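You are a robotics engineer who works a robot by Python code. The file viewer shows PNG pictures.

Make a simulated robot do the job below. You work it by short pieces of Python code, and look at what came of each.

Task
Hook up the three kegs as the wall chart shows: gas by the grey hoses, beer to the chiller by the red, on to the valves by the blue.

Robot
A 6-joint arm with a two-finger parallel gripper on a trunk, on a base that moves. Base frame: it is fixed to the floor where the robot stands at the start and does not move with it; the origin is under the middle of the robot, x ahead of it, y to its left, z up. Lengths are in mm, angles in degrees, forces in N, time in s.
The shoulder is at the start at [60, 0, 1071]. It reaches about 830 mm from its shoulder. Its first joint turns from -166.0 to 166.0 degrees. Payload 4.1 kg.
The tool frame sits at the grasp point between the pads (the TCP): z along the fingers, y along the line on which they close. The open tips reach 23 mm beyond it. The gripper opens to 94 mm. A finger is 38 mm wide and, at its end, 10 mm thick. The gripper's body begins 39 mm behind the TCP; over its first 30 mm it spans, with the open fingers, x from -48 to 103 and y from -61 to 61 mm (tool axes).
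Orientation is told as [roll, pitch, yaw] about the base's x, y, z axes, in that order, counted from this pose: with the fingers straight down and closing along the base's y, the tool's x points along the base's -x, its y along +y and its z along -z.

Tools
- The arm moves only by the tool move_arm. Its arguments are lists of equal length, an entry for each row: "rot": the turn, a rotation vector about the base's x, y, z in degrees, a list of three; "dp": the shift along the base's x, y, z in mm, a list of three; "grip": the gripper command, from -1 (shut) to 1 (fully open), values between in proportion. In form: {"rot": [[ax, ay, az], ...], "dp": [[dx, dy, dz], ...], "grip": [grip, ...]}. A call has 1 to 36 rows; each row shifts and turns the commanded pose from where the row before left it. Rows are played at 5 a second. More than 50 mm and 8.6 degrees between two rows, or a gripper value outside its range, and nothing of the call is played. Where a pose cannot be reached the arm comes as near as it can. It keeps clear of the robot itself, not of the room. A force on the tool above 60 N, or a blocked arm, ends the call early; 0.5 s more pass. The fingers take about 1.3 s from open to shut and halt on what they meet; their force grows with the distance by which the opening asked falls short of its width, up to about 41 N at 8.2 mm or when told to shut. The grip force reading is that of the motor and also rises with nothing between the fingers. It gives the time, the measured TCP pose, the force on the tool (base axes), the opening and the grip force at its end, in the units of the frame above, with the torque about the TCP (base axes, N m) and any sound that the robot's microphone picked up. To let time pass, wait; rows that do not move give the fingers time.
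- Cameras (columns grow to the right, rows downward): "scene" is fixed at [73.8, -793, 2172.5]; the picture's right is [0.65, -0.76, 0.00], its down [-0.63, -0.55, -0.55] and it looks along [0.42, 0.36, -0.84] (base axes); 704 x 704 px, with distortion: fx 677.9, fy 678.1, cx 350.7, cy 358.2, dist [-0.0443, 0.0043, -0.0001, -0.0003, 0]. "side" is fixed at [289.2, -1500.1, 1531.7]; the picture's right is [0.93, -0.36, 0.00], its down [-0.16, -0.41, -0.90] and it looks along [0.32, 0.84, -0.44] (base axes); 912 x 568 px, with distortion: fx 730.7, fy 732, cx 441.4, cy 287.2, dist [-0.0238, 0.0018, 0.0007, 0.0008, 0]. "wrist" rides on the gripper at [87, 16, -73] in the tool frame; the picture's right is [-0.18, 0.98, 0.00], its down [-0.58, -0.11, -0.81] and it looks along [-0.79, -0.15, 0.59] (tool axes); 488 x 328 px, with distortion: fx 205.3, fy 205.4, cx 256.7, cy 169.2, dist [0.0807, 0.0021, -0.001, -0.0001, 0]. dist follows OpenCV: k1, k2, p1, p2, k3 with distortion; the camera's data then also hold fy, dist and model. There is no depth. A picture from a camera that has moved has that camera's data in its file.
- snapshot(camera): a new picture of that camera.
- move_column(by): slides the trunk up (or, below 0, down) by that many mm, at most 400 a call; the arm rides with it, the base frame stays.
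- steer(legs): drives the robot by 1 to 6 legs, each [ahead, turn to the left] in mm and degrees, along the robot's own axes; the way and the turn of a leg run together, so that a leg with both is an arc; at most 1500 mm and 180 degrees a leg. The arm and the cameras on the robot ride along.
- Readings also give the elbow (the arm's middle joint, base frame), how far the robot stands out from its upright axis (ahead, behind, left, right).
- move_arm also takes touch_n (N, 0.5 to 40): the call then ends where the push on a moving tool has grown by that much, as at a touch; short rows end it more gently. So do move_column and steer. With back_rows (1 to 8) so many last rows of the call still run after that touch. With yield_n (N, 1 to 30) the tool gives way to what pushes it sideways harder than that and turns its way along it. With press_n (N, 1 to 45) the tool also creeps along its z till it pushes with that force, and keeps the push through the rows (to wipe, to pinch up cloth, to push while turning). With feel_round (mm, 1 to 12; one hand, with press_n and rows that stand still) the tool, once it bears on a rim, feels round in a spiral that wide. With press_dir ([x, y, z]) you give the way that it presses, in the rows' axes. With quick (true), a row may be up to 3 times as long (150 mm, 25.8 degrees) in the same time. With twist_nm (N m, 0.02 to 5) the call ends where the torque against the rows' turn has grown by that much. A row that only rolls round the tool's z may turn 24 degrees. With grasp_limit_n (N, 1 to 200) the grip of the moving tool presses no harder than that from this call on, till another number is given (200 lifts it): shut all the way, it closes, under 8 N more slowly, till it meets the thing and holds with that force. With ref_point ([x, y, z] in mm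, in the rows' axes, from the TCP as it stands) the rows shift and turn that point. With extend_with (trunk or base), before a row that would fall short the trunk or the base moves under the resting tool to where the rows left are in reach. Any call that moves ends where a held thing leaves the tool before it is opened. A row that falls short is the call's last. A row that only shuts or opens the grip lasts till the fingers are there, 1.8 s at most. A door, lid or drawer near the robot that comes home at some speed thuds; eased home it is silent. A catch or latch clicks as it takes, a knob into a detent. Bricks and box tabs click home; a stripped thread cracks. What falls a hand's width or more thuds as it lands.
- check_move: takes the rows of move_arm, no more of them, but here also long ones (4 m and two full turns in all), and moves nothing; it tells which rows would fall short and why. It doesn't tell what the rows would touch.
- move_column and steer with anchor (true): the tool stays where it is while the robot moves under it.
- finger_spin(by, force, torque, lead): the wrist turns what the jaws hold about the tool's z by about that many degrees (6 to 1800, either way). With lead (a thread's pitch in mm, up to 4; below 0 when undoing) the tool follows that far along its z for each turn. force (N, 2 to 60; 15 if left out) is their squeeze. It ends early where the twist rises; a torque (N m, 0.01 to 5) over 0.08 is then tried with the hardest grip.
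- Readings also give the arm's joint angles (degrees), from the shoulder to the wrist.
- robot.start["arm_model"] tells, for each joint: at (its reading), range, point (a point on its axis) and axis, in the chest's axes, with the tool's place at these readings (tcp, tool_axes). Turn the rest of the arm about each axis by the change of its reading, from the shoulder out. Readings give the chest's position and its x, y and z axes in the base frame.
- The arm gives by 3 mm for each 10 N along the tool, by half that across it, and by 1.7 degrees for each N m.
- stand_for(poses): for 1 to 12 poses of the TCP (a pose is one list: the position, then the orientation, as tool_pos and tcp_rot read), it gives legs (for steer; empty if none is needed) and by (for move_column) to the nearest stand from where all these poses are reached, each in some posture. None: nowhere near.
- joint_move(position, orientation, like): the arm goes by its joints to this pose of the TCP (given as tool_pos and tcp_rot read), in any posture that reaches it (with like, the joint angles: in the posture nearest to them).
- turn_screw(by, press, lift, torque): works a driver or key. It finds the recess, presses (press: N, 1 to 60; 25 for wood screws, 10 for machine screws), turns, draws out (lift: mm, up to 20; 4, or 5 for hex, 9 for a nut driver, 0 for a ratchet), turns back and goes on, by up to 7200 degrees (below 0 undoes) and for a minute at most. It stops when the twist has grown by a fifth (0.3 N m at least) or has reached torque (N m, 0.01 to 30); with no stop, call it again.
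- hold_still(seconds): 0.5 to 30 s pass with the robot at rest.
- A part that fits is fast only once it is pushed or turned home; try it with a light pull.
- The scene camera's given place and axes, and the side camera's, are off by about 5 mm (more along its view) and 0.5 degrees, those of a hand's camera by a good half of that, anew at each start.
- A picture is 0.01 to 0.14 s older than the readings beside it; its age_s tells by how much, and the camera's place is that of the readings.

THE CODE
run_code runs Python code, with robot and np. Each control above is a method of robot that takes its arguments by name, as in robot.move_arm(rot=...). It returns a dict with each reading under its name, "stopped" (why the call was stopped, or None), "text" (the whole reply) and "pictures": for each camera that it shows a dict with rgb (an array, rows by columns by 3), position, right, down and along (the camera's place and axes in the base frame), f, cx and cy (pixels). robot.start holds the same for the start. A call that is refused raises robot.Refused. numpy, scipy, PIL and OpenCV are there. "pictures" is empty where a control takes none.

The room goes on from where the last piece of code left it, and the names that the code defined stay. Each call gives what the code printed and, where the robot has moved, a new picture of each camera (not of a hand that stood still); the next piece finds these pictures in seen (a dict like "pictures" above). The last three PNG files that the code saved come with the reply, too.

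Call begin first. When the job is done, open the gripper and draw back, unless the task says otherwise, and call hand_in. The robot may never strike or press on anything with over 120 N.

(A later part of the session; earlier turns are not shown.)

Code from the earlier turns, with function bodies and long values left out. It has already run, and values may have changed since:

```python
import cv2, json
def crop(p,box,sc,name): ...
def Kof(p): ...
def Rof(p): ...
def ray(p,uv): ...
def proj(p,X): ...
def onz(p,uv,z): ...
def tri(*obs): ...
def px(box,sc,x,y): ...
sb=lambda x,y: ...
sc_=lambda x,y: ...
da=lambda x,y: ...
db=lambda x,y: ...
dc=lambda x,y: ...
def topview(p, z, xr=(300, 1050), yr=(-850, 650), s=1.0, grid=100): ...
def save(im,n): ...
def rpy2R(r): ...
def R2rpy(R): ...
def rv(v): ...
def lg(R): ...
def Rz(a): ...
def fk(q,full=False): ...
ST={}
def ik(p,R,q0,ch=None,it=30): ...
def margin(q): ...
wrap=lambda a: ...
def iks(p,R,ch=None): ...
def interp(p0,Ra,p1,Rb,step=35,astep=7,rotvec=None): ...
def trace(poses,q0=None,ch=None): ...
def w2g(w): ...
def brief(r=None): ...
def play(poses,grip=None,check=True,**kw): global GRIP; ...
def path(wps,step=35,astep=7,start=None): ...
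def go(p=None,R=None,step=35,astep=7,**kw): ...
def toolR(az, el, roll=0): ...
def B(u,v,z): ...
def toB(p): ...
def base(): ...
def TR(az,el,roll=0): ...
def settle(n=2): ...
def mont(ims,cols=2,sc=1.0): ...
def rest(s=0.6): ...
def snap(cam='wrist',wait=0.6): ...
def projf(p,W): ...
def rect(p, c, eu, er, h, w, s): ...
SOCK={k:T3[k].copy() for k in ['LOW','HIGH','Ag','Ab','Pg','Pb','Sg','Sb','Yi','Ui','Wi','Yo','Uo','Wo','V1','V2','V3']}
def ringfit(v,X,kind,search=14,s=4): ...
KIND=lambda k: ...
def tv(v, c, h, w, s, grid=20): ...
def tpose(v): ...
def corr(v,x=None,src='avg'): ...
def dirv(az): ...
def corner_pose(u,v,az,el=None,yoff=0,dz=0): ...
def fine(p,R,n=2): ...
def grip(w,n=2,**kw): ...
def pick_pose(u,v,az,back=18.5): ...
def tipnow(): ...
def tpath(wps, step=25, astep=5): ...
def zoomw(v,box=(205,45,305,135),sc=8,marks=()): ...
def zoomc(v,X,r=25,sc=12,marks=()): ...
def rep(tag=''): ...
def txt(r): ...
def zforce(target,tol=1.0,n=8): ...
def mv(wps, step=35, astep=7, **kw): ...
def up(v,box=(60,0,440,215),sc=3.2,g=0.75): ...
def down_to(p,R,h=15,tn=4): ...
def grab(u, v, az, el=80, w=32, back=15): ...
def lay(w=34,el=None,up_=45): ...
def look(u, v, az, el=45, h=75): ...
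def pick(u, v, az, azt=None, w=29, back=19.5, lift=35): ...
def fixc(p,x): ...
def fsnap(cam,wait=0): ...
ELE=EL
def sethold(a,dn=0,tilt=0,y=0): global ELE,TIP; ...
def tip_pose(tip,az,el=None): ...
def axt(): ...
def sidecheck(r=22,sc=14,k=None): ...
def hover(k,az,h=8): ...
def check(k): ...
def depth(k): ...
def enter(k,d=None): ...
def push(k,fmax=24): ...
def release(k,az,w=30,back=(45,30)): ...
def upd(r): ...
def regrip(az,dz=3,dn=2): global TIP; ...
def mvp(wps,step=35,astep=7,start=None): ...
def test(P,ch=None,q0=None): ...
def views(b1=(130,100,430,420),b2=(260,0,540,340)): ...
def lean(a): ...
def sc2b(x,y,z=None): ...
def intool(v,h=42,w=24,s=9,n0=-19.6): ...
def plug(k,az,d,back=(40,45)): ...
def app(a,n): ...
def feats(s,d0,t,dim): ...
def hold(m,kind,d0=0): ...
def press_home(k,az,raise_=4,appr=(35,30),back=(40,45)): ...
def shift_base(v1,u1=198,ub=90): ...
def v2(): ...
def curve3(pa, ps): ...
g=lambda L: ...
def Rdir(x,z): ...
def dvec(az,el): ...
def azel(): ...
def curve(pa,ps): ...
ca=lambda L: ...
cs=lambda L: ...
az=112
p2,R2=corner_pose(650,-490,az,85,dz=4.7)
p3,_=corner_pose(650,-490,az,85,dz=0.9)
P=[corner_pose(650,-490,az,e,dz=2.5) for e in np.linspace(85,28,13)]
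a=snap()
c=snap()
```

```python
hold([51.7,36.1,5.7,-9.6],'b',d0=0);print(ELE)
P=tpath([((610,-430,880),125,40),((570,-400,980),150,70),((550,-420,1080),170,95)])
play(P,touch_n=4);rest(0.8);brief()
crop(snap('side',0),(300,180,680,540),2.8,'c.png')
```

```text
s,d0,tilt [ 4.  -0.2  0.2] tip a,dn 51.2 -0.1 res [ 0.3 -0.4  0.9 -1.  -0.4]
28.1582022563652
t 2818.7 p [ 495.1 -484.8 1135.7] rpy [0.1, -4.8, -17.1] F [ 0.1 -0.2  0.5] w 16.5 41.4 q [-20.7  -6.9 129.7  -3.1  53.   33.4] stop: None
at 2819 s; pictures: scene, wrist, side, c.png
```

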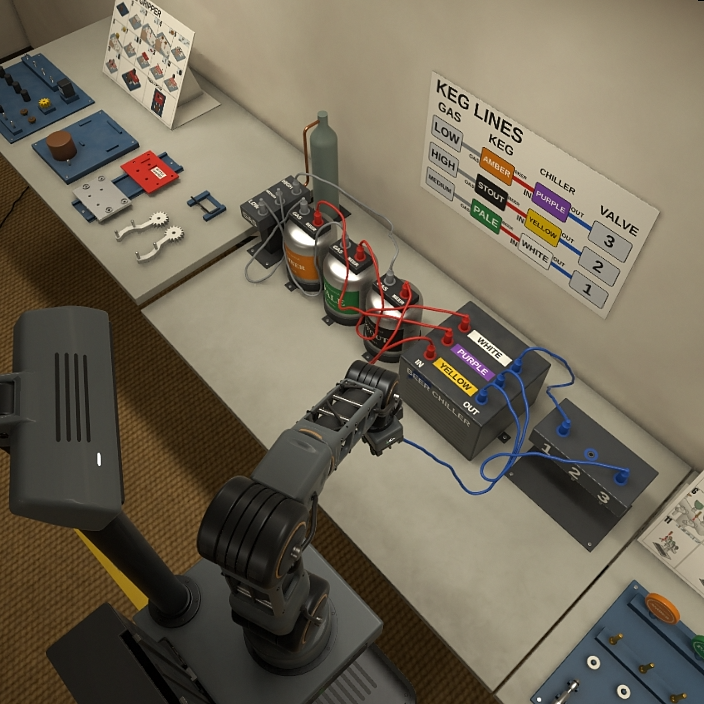

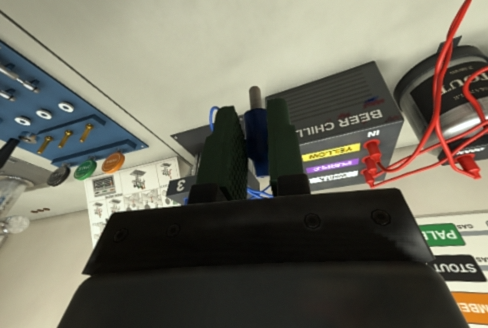

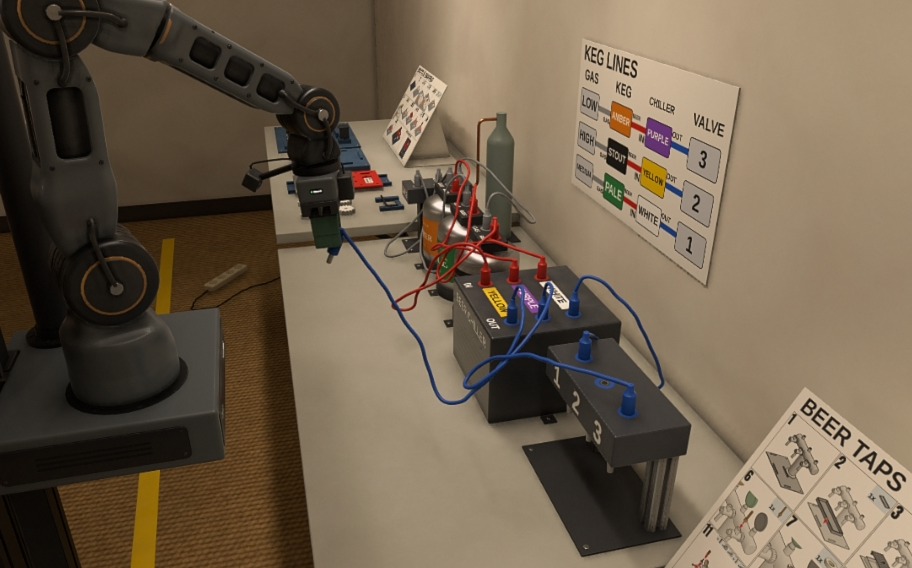

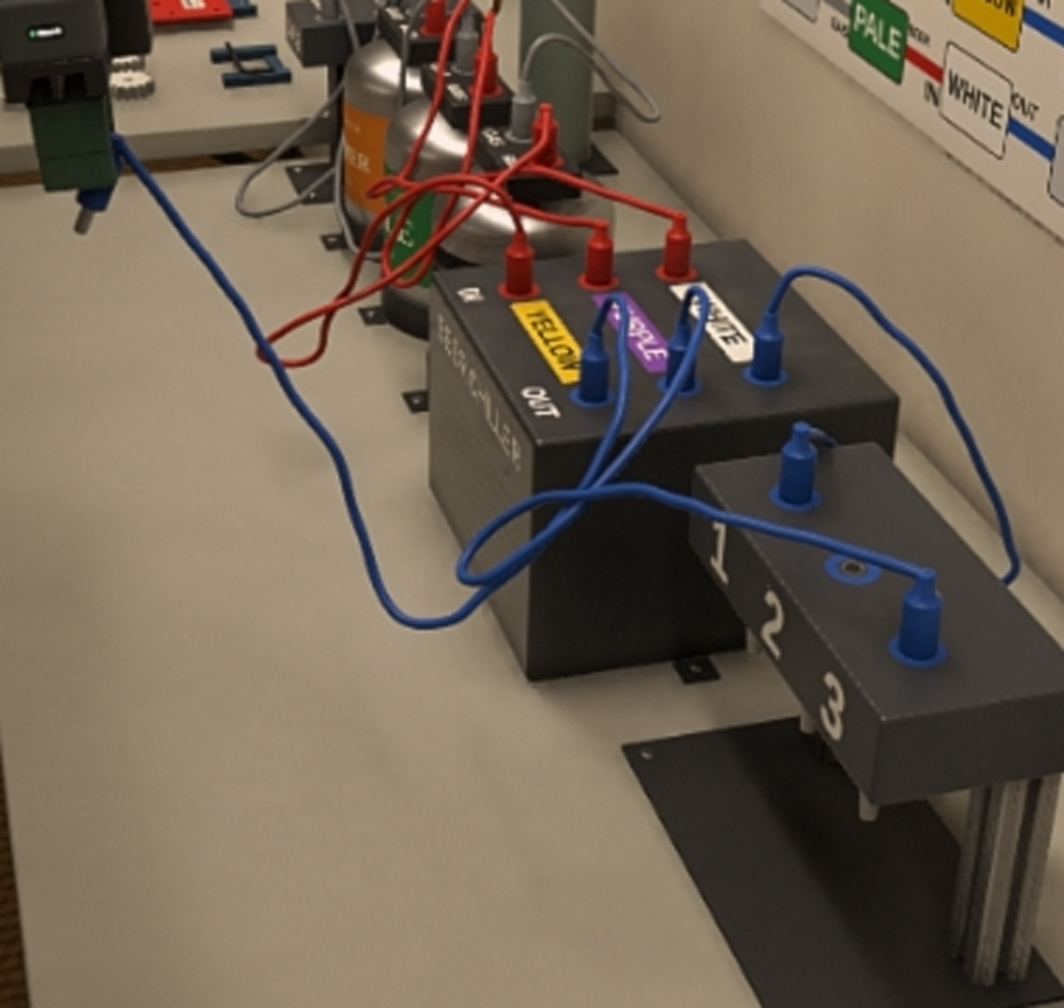

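```python
P=tpath([((620,-620,1050),175,105),((740,-700,1030),175,115),((870,-680,1025),165,90+ELE)])
play(P,touch_n=4);rest(0.8);brief();v=snap();save(mont([intool(c),intool(v)],2),'a.png')
crop(snap('scene',0),(440,330,660,560),4.4,'b.png');crop(snap('side',0),(420,230,700,520),3.5,'c.png')
```

```text
t 2839.1 p [ 762.  -776.5 1074.5] rpy [0.3, -28.5, -22.2] F [-0.9  0.1  0.1] w 16.5 40.9 q [14.7 38.1 82.9 -0.4 30.6  1.5] stop: None
at 2840 s; pictures: scene, wrist, side, a.png, b.png, c.png
```

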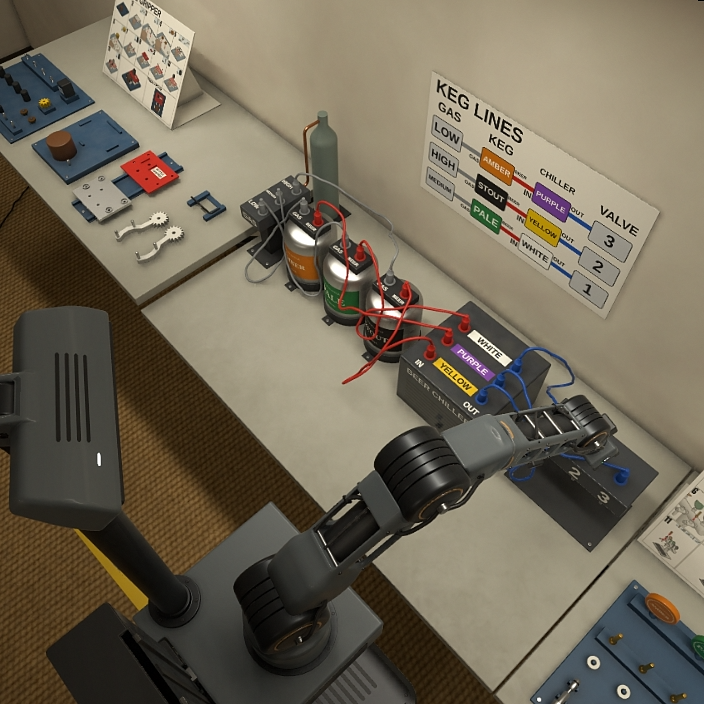

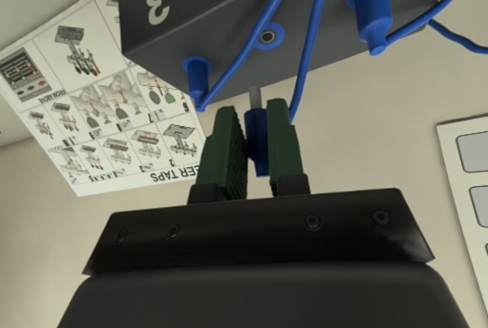

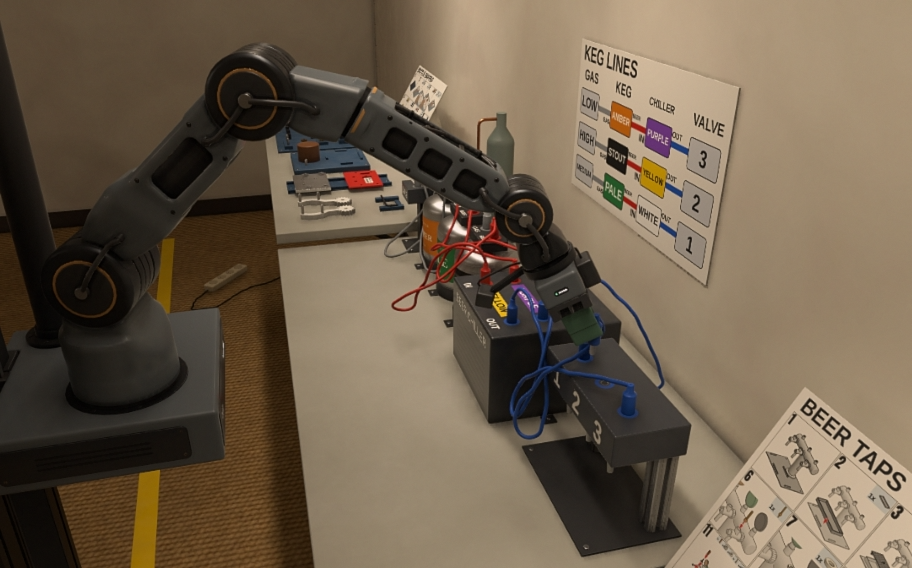

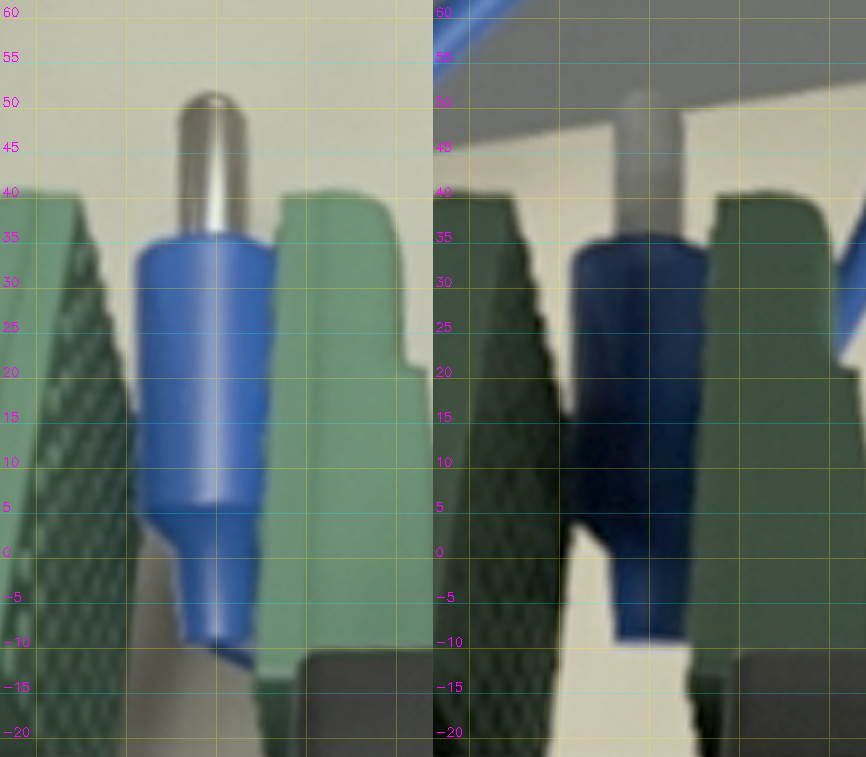

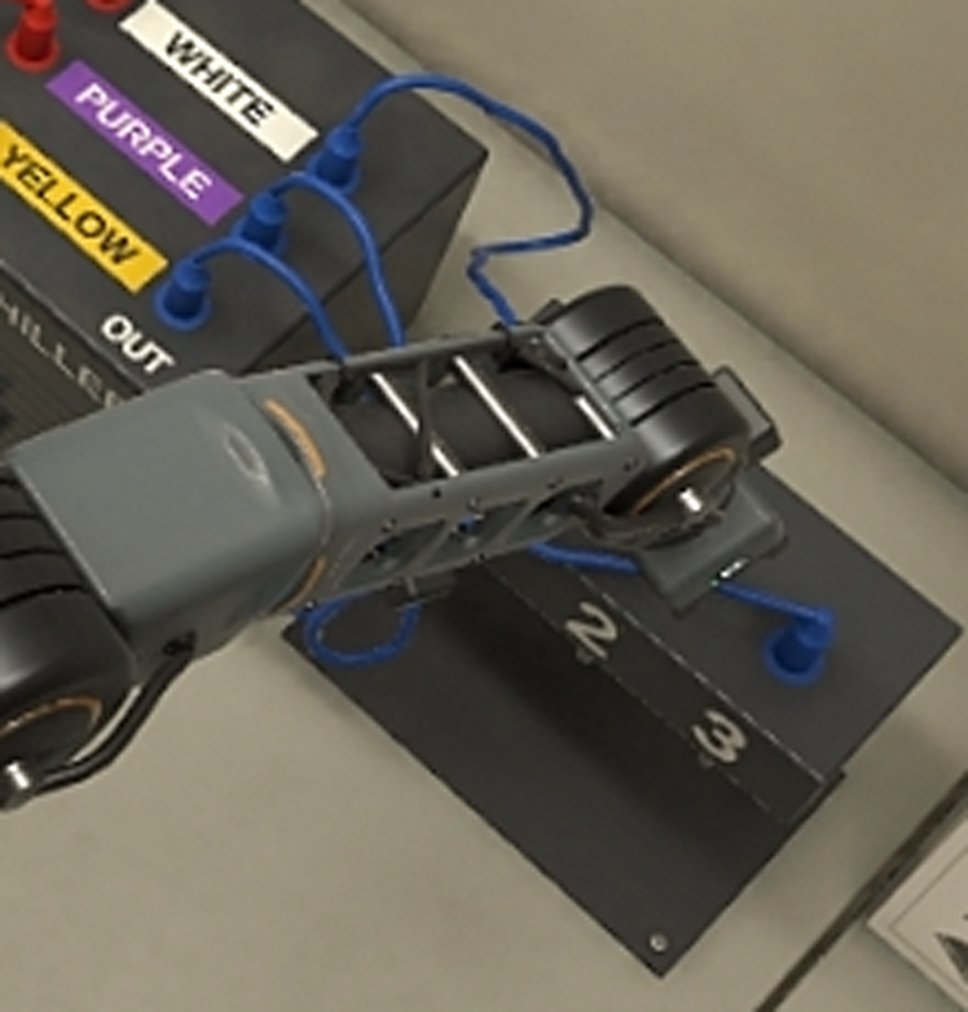

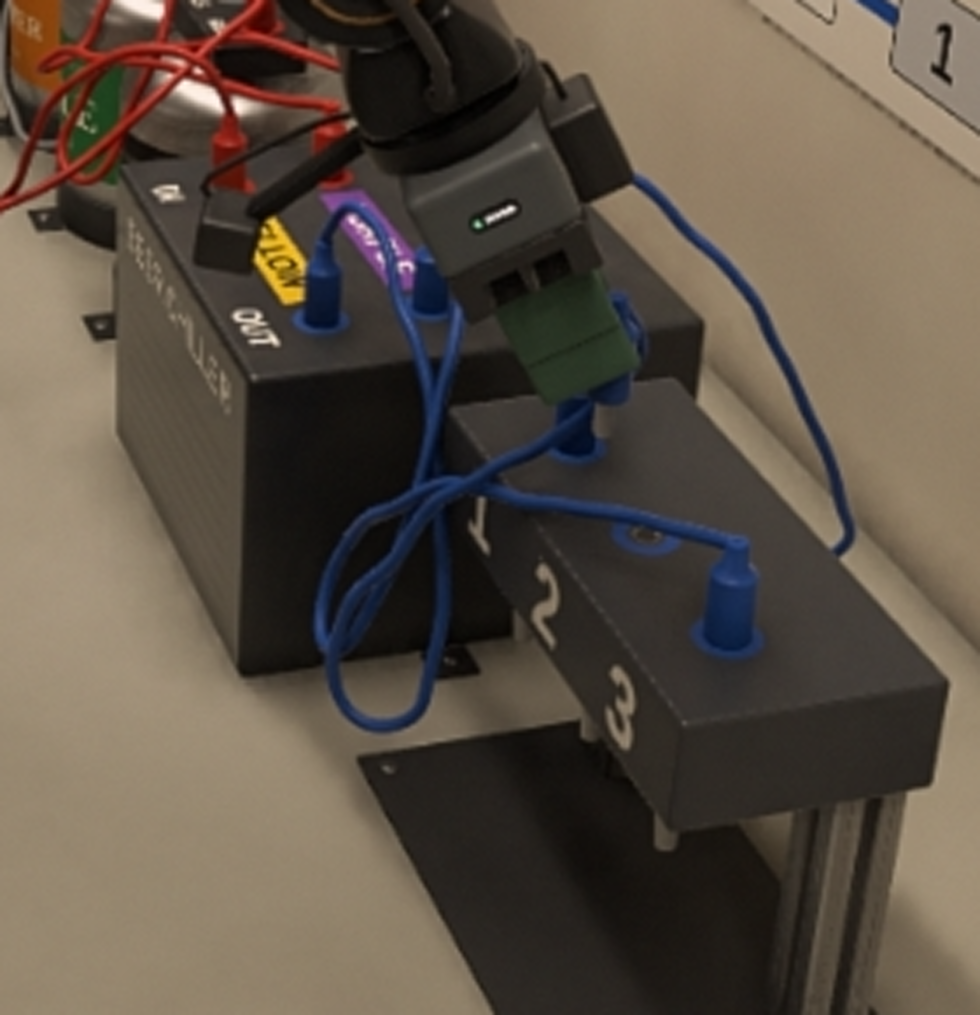

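```python
play(tpath([((897,-676,1010),142,90+ELE)]),touch_n=4)
d=hover('V2',142);v=snap();save(mont([intool(c),intool(v)],2),'b.png')
```

```text
tip [ 896.1 -675.4  977.6] ring [ 895.3 -675.3  970. ] fit 0.75 0.07 [13.4  7.7] ring-tip [-0.8  0.1 -7.6] F [ 0.4 -0.1 -0.1]
at 2847 s; pictures: scene, wrist, side, a.png, b.png
```

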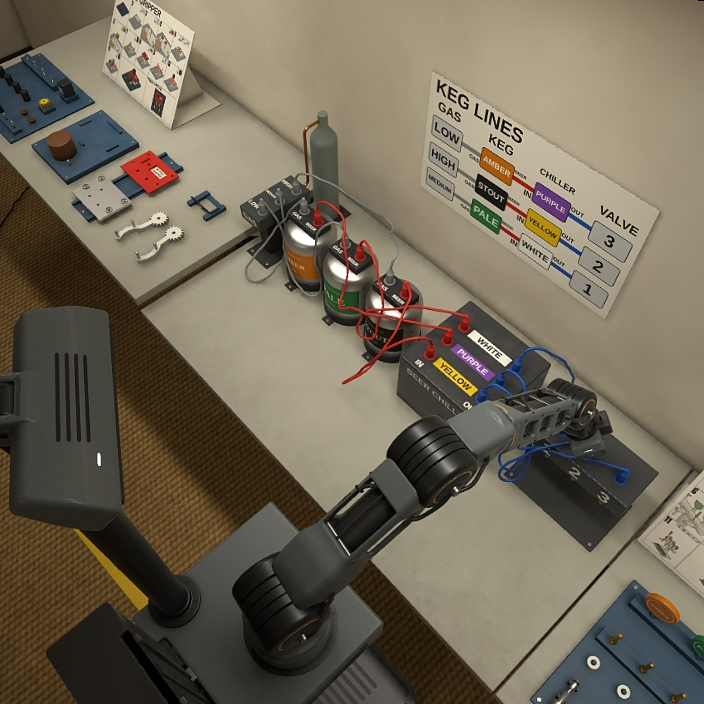

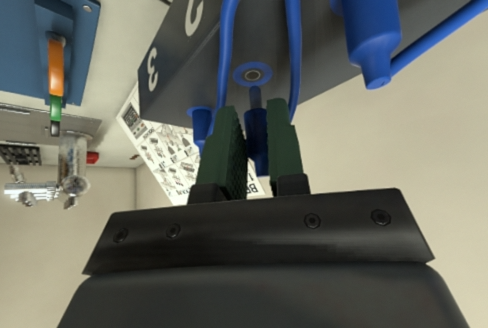

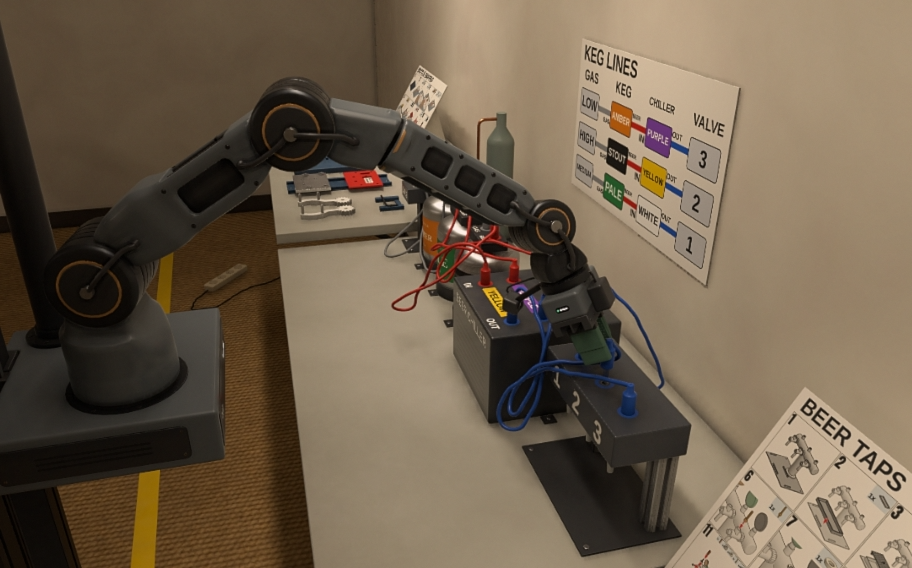

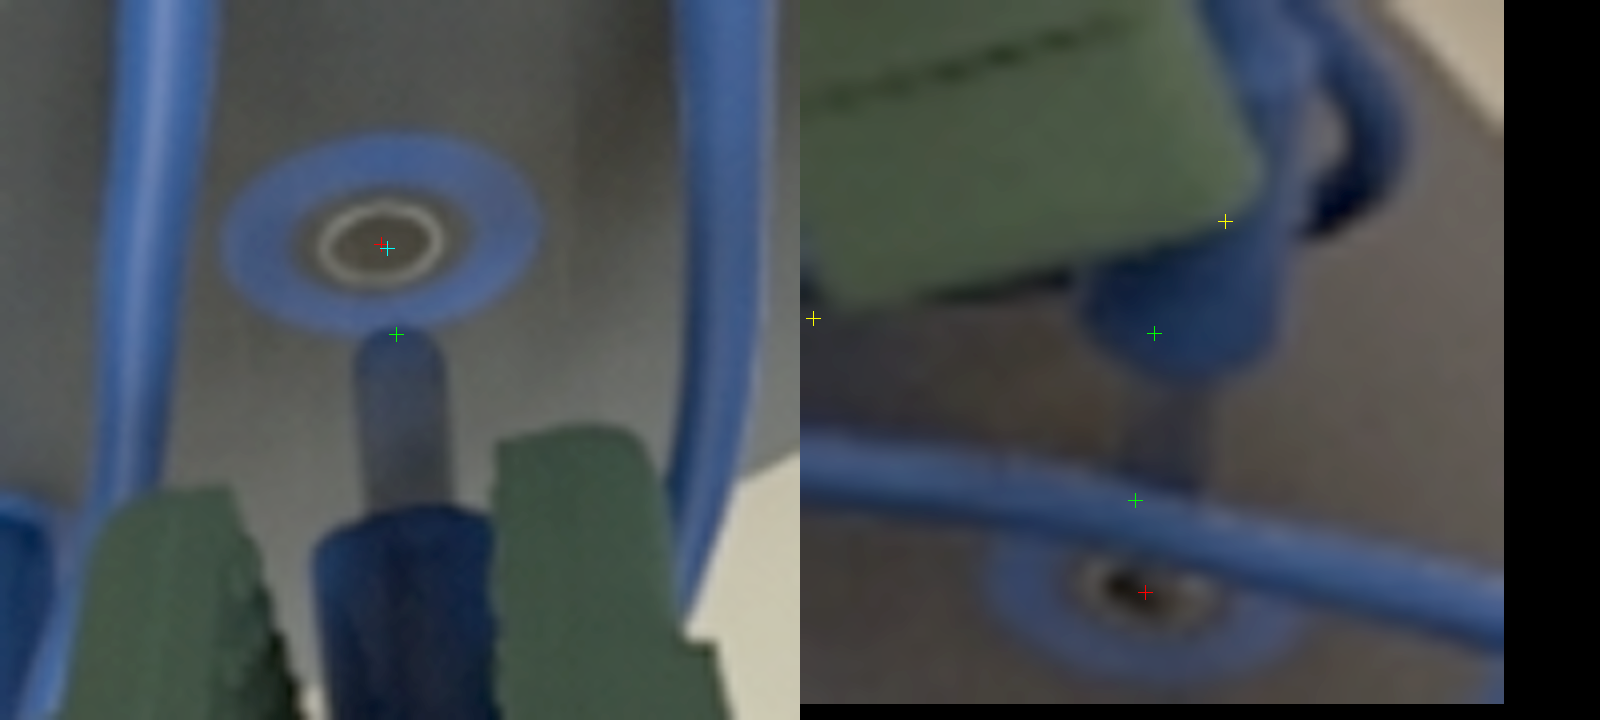

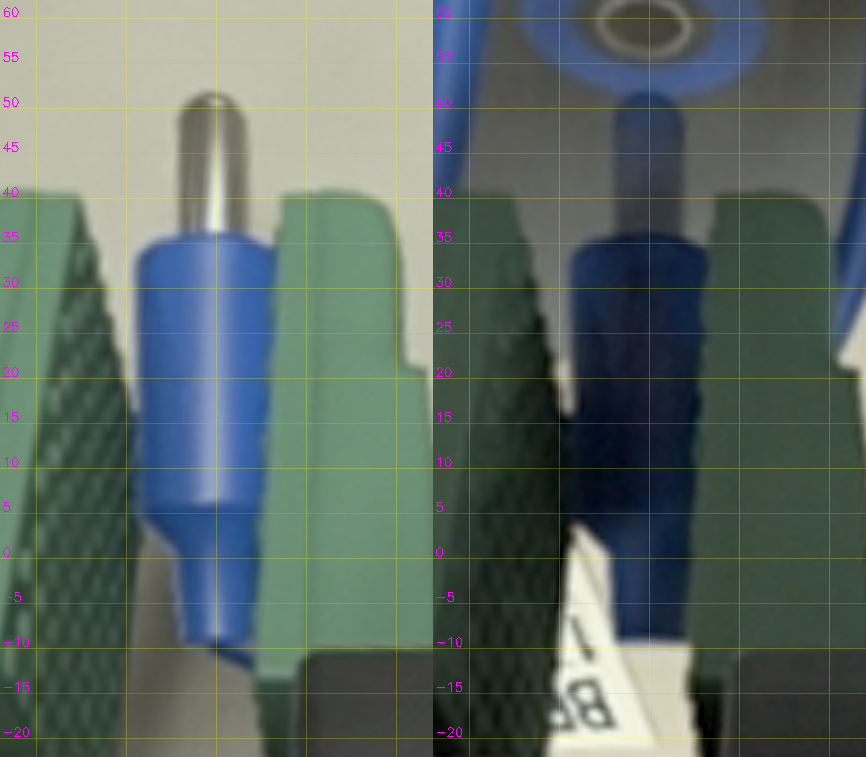

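```python
SOCK['V2']=B(895.8,-675.7,970)
h=plug('V2',142,B(-0.5,-0.5,0),back=(25,50));print(h)
```

```text
entered 3.8 tip [ 896.7 -676.7  966.2] F [-0.7  1.   1.4] T [0.06, -0.01, 0.0] w 16.5  {}
  d 5.6 F [-0.5  0.2  3.3]   d 6.8 F [0.2 1.5 5.4]   d 9.3 F [0.2 0.2 2.7]   d 10.8 F [-0.5  0.5  4.7]   d 12.2 F [-3.2  1.6  9.3]   d 12.5 F [ 0.1 -0.1  9.1]   d 12.6 F [-1.7  0.2 10.5]   d 13.1 F [-1.9  1.5 11.6]   d 13.0 F [-0.6 -0.1 13.7]   d 13.1 F [-2.7  0.4 15.7]   d 16.1 F [-0.4  0.  14. ]   d 16.2 F [-2.5 -0.2 15.7]   d 16.4 F [-1.6 -0.6 18.3] [heard snap ]   d 16.6 F [-2.  -0.4 18.1] snap
pushed 16.6 heard True tip [ 896.7 -676.9  953.4] F [-2.  -0.4 18.1] T [-0.18, 0.06, 0.11] w 16.5  {'heard': 'snap'}
pull 14.9 tip [ 897.4 -676.8  955.1] F [-0.7  0.4 -5.2] T [0.1, 0.11, 0.05] w 16.5  {}
clear tip [ 878.2 -661.8 1003.6] F [ 0.3 -1.1  0.2] T [0.0, -0.01, 0.03] w 30.5  {}
True
at 2874 s; pictures: scene, wrist, side, b.png
```

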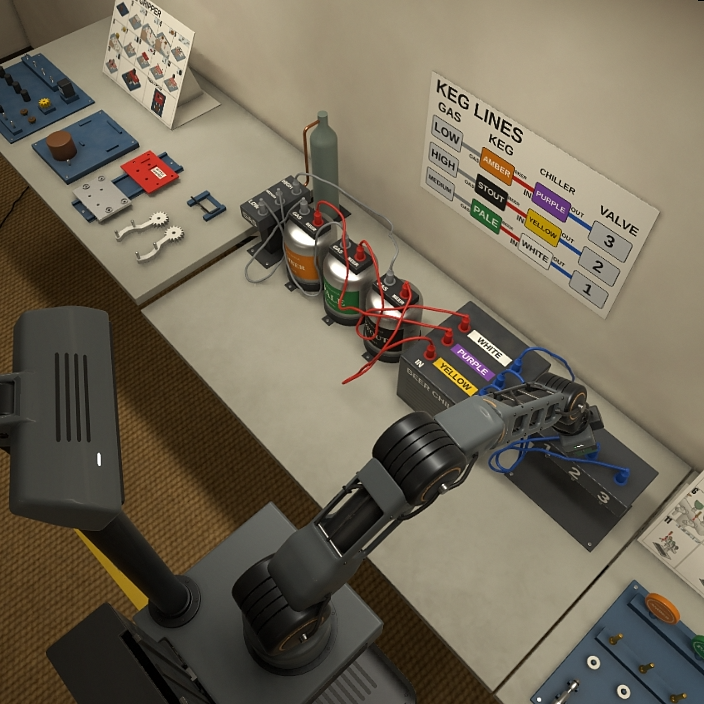

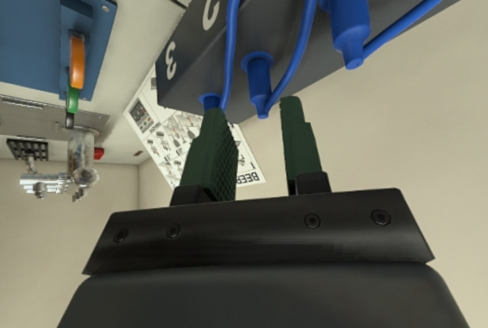

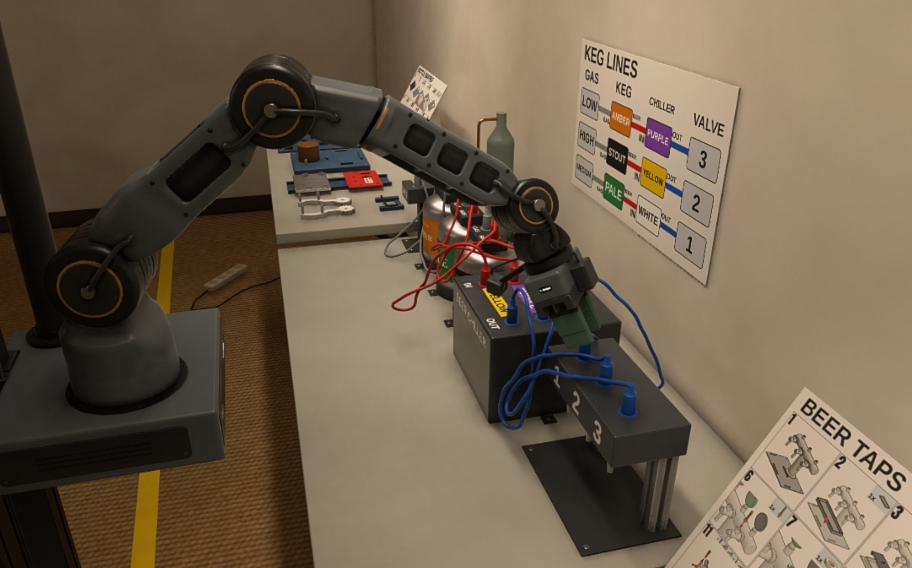

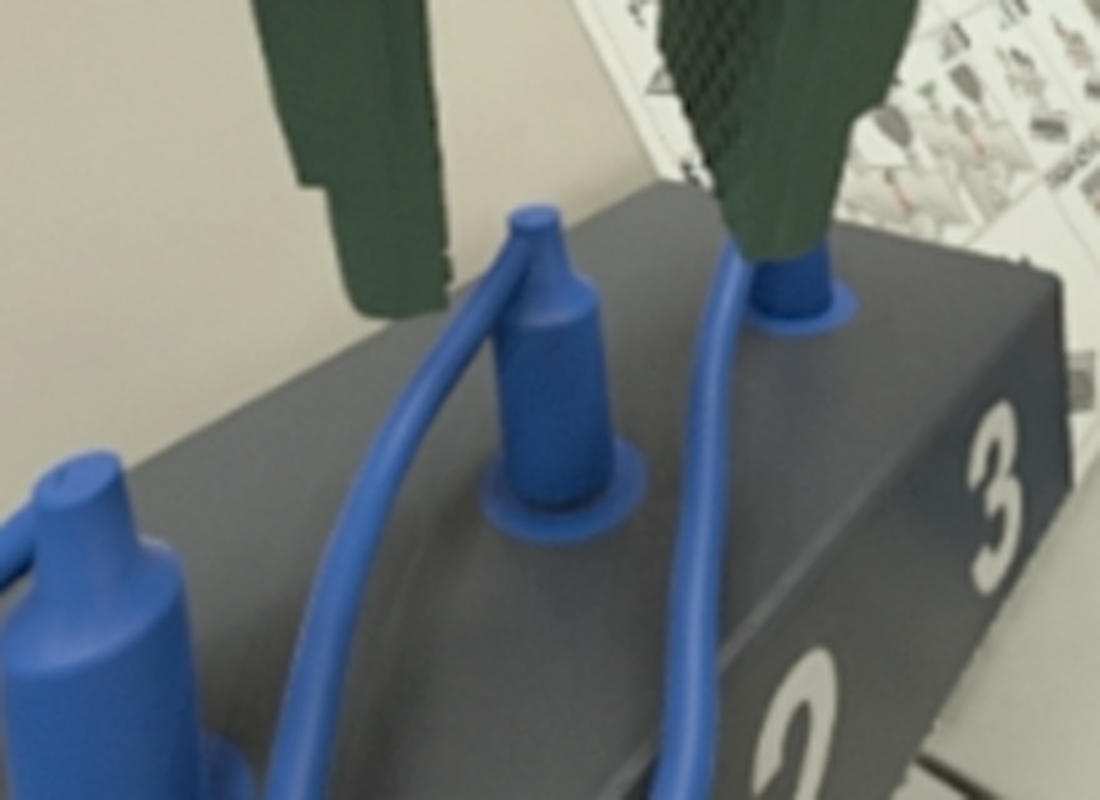

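```python
p=toB(ST['p'])
mv([(p+[0,0,25],155,110)],touch_n=4);grip(0,4)
R=TR(170,100);top=B(896.3,-676.3,1014)
tcp=top+[0,0,10]-R@np.array([0,0,23.])
mv([(toB(tcp)+[0,0,12],170,100),(toB(tcp),170,100)],step=10,touch_n=4);fine(tcp,R,1);brief()
v=snap();save(up(v,(150,0,370,200),4.5),'a.png');crop(snap('side',0),(560,310,660,420),8,'c.png')
```

```text
t 2880.7 p [ 802.1 -779.1 1047.6] rpy [-0.2, -9.8, -16.9] F [-0.5  0.2 -0.1] w 0.2 27.8 q [13.9 59.6 45.9  0.5 64.7 -3.4] stop: None
at 2881 s; pictures: scene, wrist, side, a.png, c.png
```

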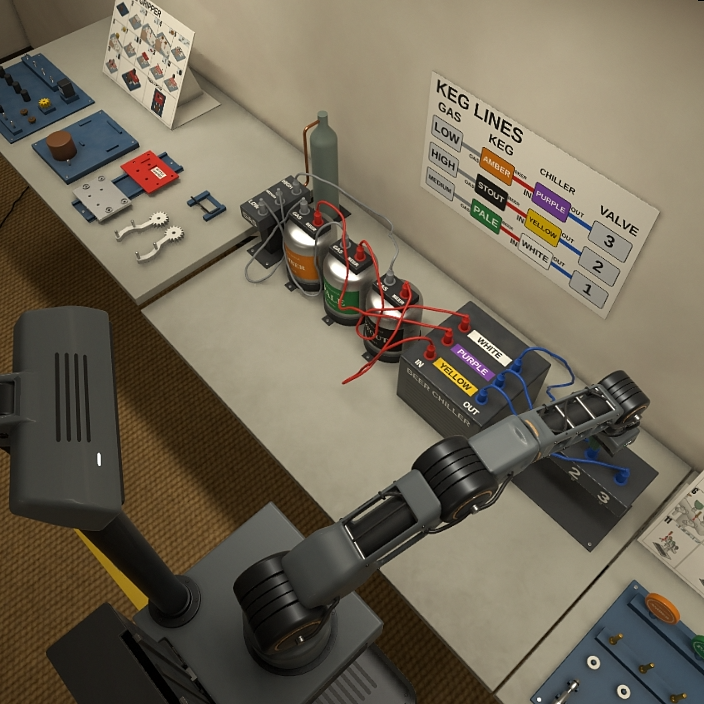

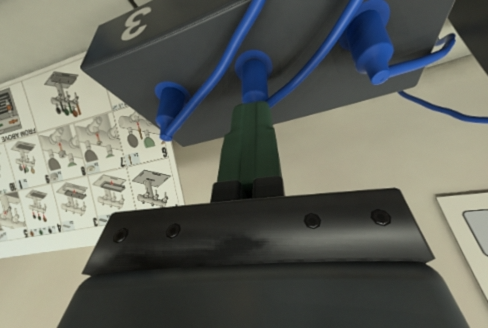

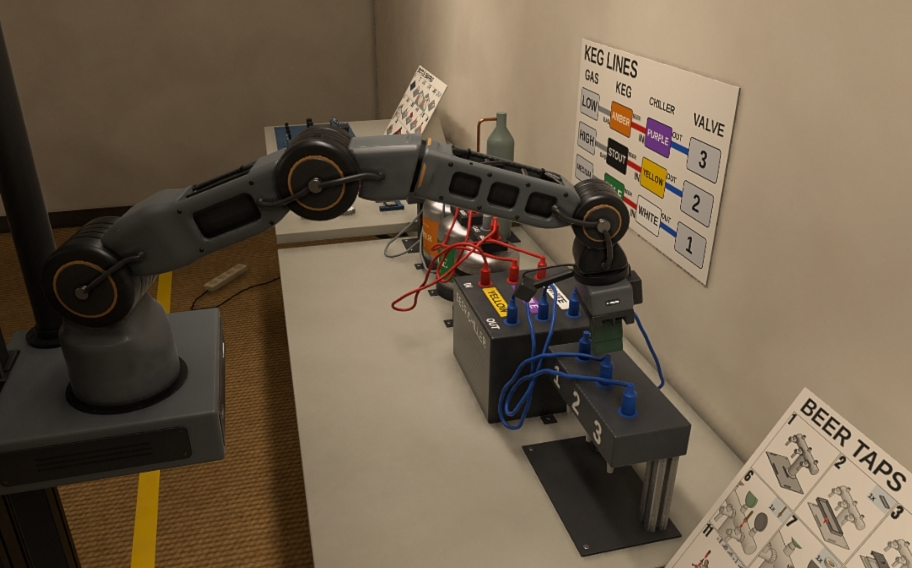

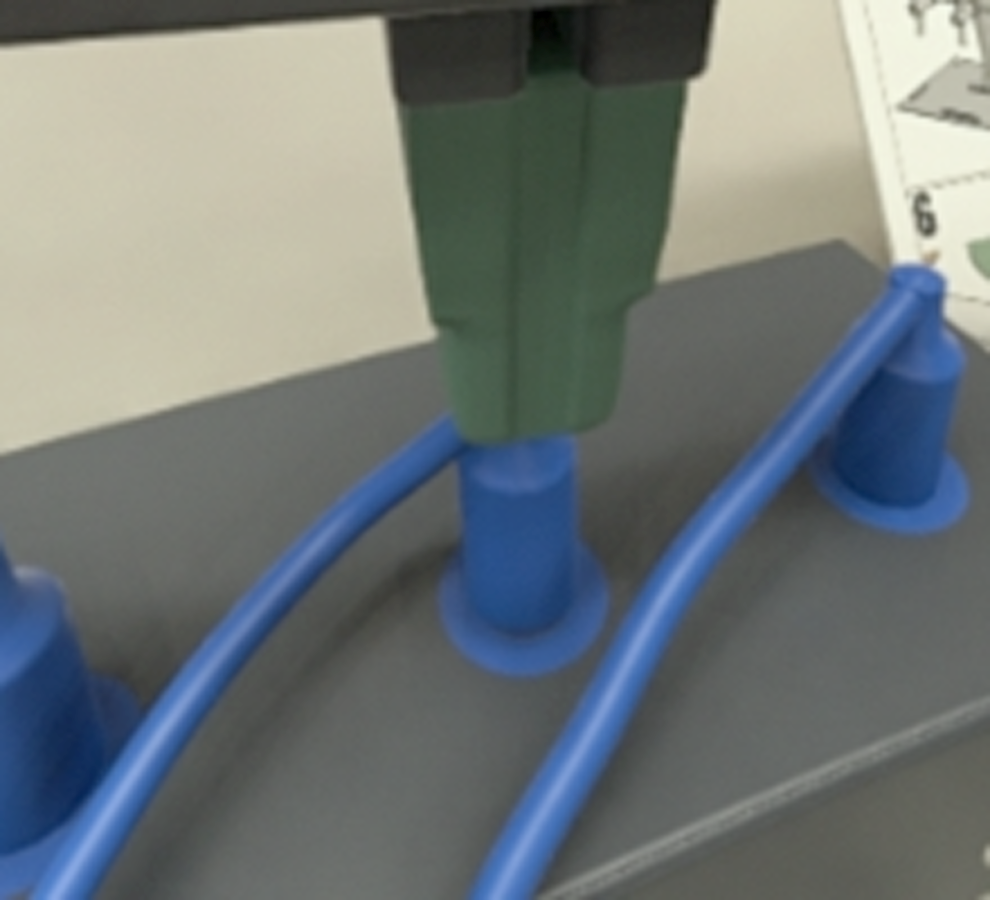

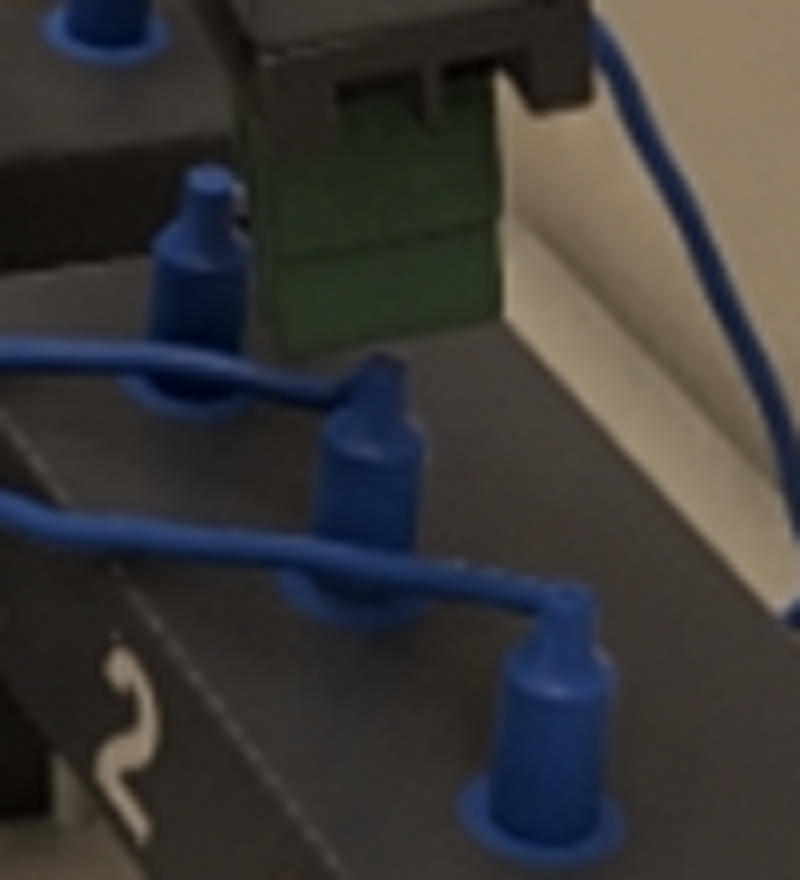

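```python
def press_top(fmax=18):
    go(ST['p']-[0,0,14],step=1.5,touch_n=3);rest(0.5);z0=ST['p'][2];print('touch z',z0,ST['F'],ST['stopped'])
    for i in range(14):
        r=go(ST['p']-[0,0,2 if ST['F'][2]<8 else 1.3]);print('  dz %.1f F %s %s'%(ST['p'][2]-z0,toB(ST['F']),r.get('heard','')),end='')
        if ST['F'][2]>fmax or ST['p'][2]<z0-6:break
    print();zforce(2);print('moved',ST['p'][2]-z0)
press_top()
go(ST['p']+[0,0,20],step=6);grip(30,3)
mv([(np.array([868,-660,1052]),150,118)],touch_n=4);v=snap();save(up(v,(150,0,370,160),5),'a.png')
```

```text
STOP stopped in row 9: the force on the tool changed by as much as was asked; the commanded pose now lies on the row's line, as far along as the tool got
touch z 1037.1 [ 0.2 -0.4  0.6] None
  dz -0.1 F [-0.2  0.5  3.9]   dz -0.1 F [-1.1 -0.3  7. ]   dz -0.2 F [-0.6 -0.7 10.2]   dz -0.3 F [-0.6  0.6 10.4]   dz -2.0 F [-1.4  0.3 10.6]   dz -2.4 F [-0.5  0.4 11.1]   dz -2.4 F [-0.5  0.3 13.1]   dz -2.5 F [-2.1 -0.1 16.8]   dz -2.9 F [-1.7 -0.7 17.4]   dz -2.9 F [-2.6  0.3 19.3] 
moved -2.699999999999818
at 2897 s; pictures: scene, wrist, side, a.png
```

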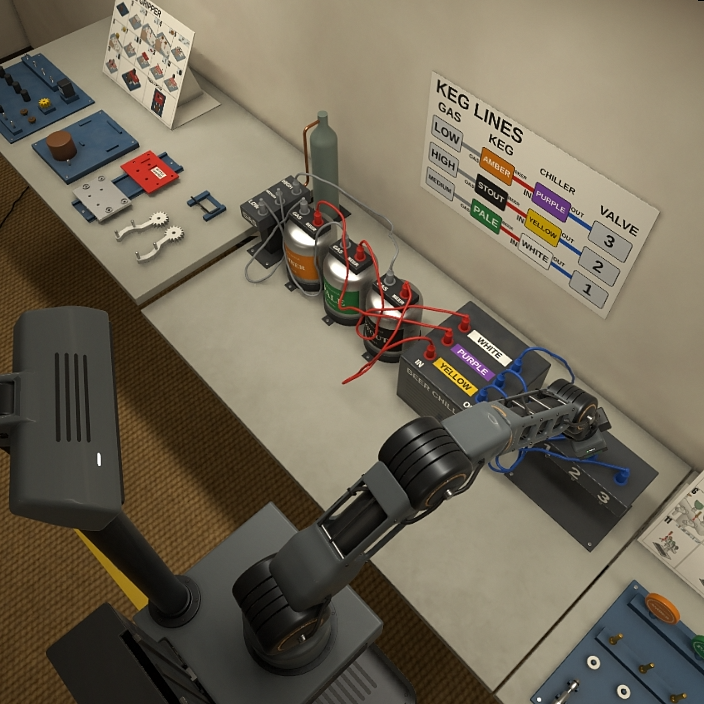

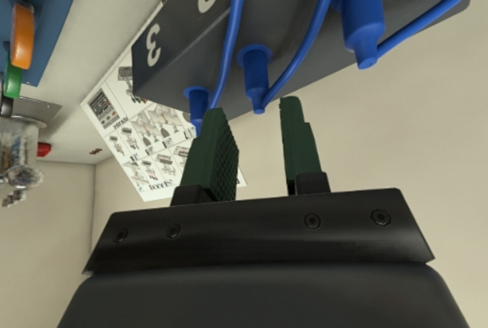

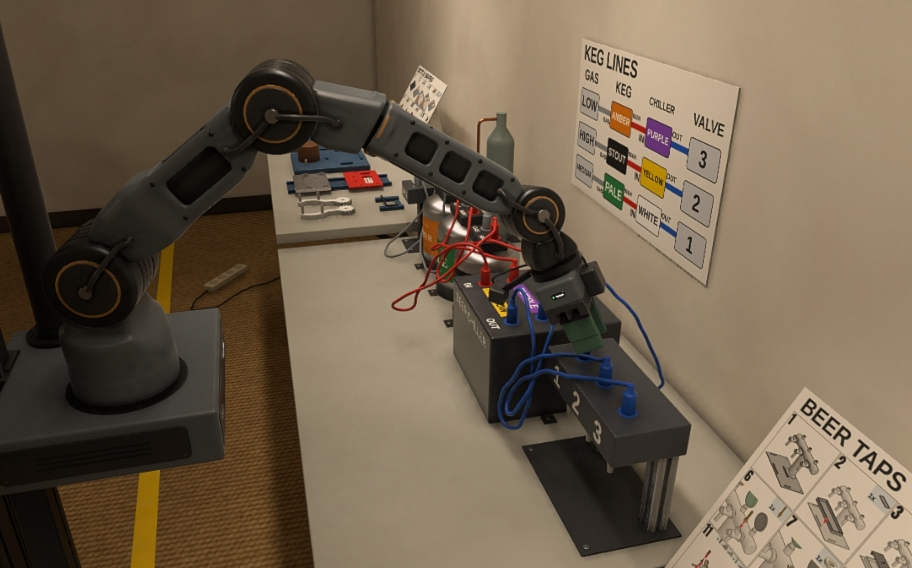

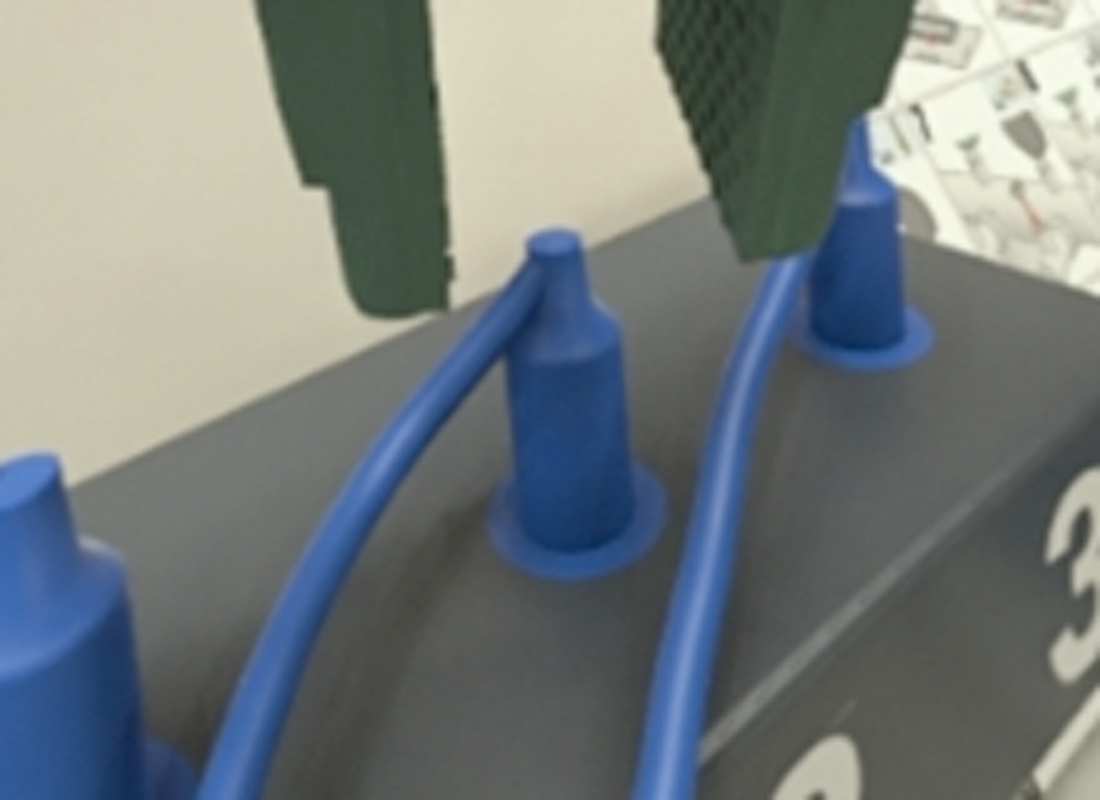

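```python
mv([(toB(ST['p'])+[10,0,20],170,105)],touch_n=4);grip(0,4)
R=TR(180,100);top=B(897.6,-606.3,1012);tcp=top+[0,0,10]-R@np.array([0,0,23.])
mv([(toB(tcp)+[0,0,22],180,100),(toB(tcp),180,100)],step=10,touch_n=4);fine(tcp,R,1)
press_top();go(ST['p']+[0,0,25],step=6);grip(90,4)
def shot(k,w,r=34,s=8):
    w=corr(w);x,y=proj(w,SOCK[k]+[0,0,14]);x,y=int(x),int(y);im=w['rgb'];pad=np.pad(im,((r,r),(r,r),(0,0)));q=pad[max(y,0):y+2*r,max(x,0):x+2*r][::-1,::-1]
    if q.shape[:2]!=(2*r,2*r): q=np.zeros((2*r,2*r,3),'u1')
    q=cv2.resize(np.ascontiguousarray(q),None,fx=s*34/r/1.4,fy=s*34/r/1.4,interpolation=cv2.INTER_CUBIC);q=(255*(q/255.)**0.7).astype('u1');cv2.putText(q,k,(5,22),0,0.8,(255,255,0),2);return q
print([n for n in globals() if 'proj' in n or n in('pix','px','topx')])
```

```text
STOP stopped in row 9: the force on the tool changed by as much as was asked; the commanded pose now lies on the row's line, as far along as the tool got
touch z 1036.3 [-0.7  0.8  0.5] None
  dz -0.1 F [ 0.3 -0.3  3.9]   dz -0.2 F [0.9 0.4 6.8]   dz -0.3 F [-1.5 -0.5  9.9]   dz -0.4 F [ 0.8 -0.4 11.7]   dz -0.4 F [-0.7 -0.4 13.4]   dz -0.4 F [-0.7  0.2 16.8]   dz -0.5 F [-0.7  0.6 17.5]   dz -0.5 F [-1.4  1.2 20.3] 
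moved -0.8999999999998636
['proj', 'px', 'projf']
at 2918 s; pictures: scene, wrist, side
```

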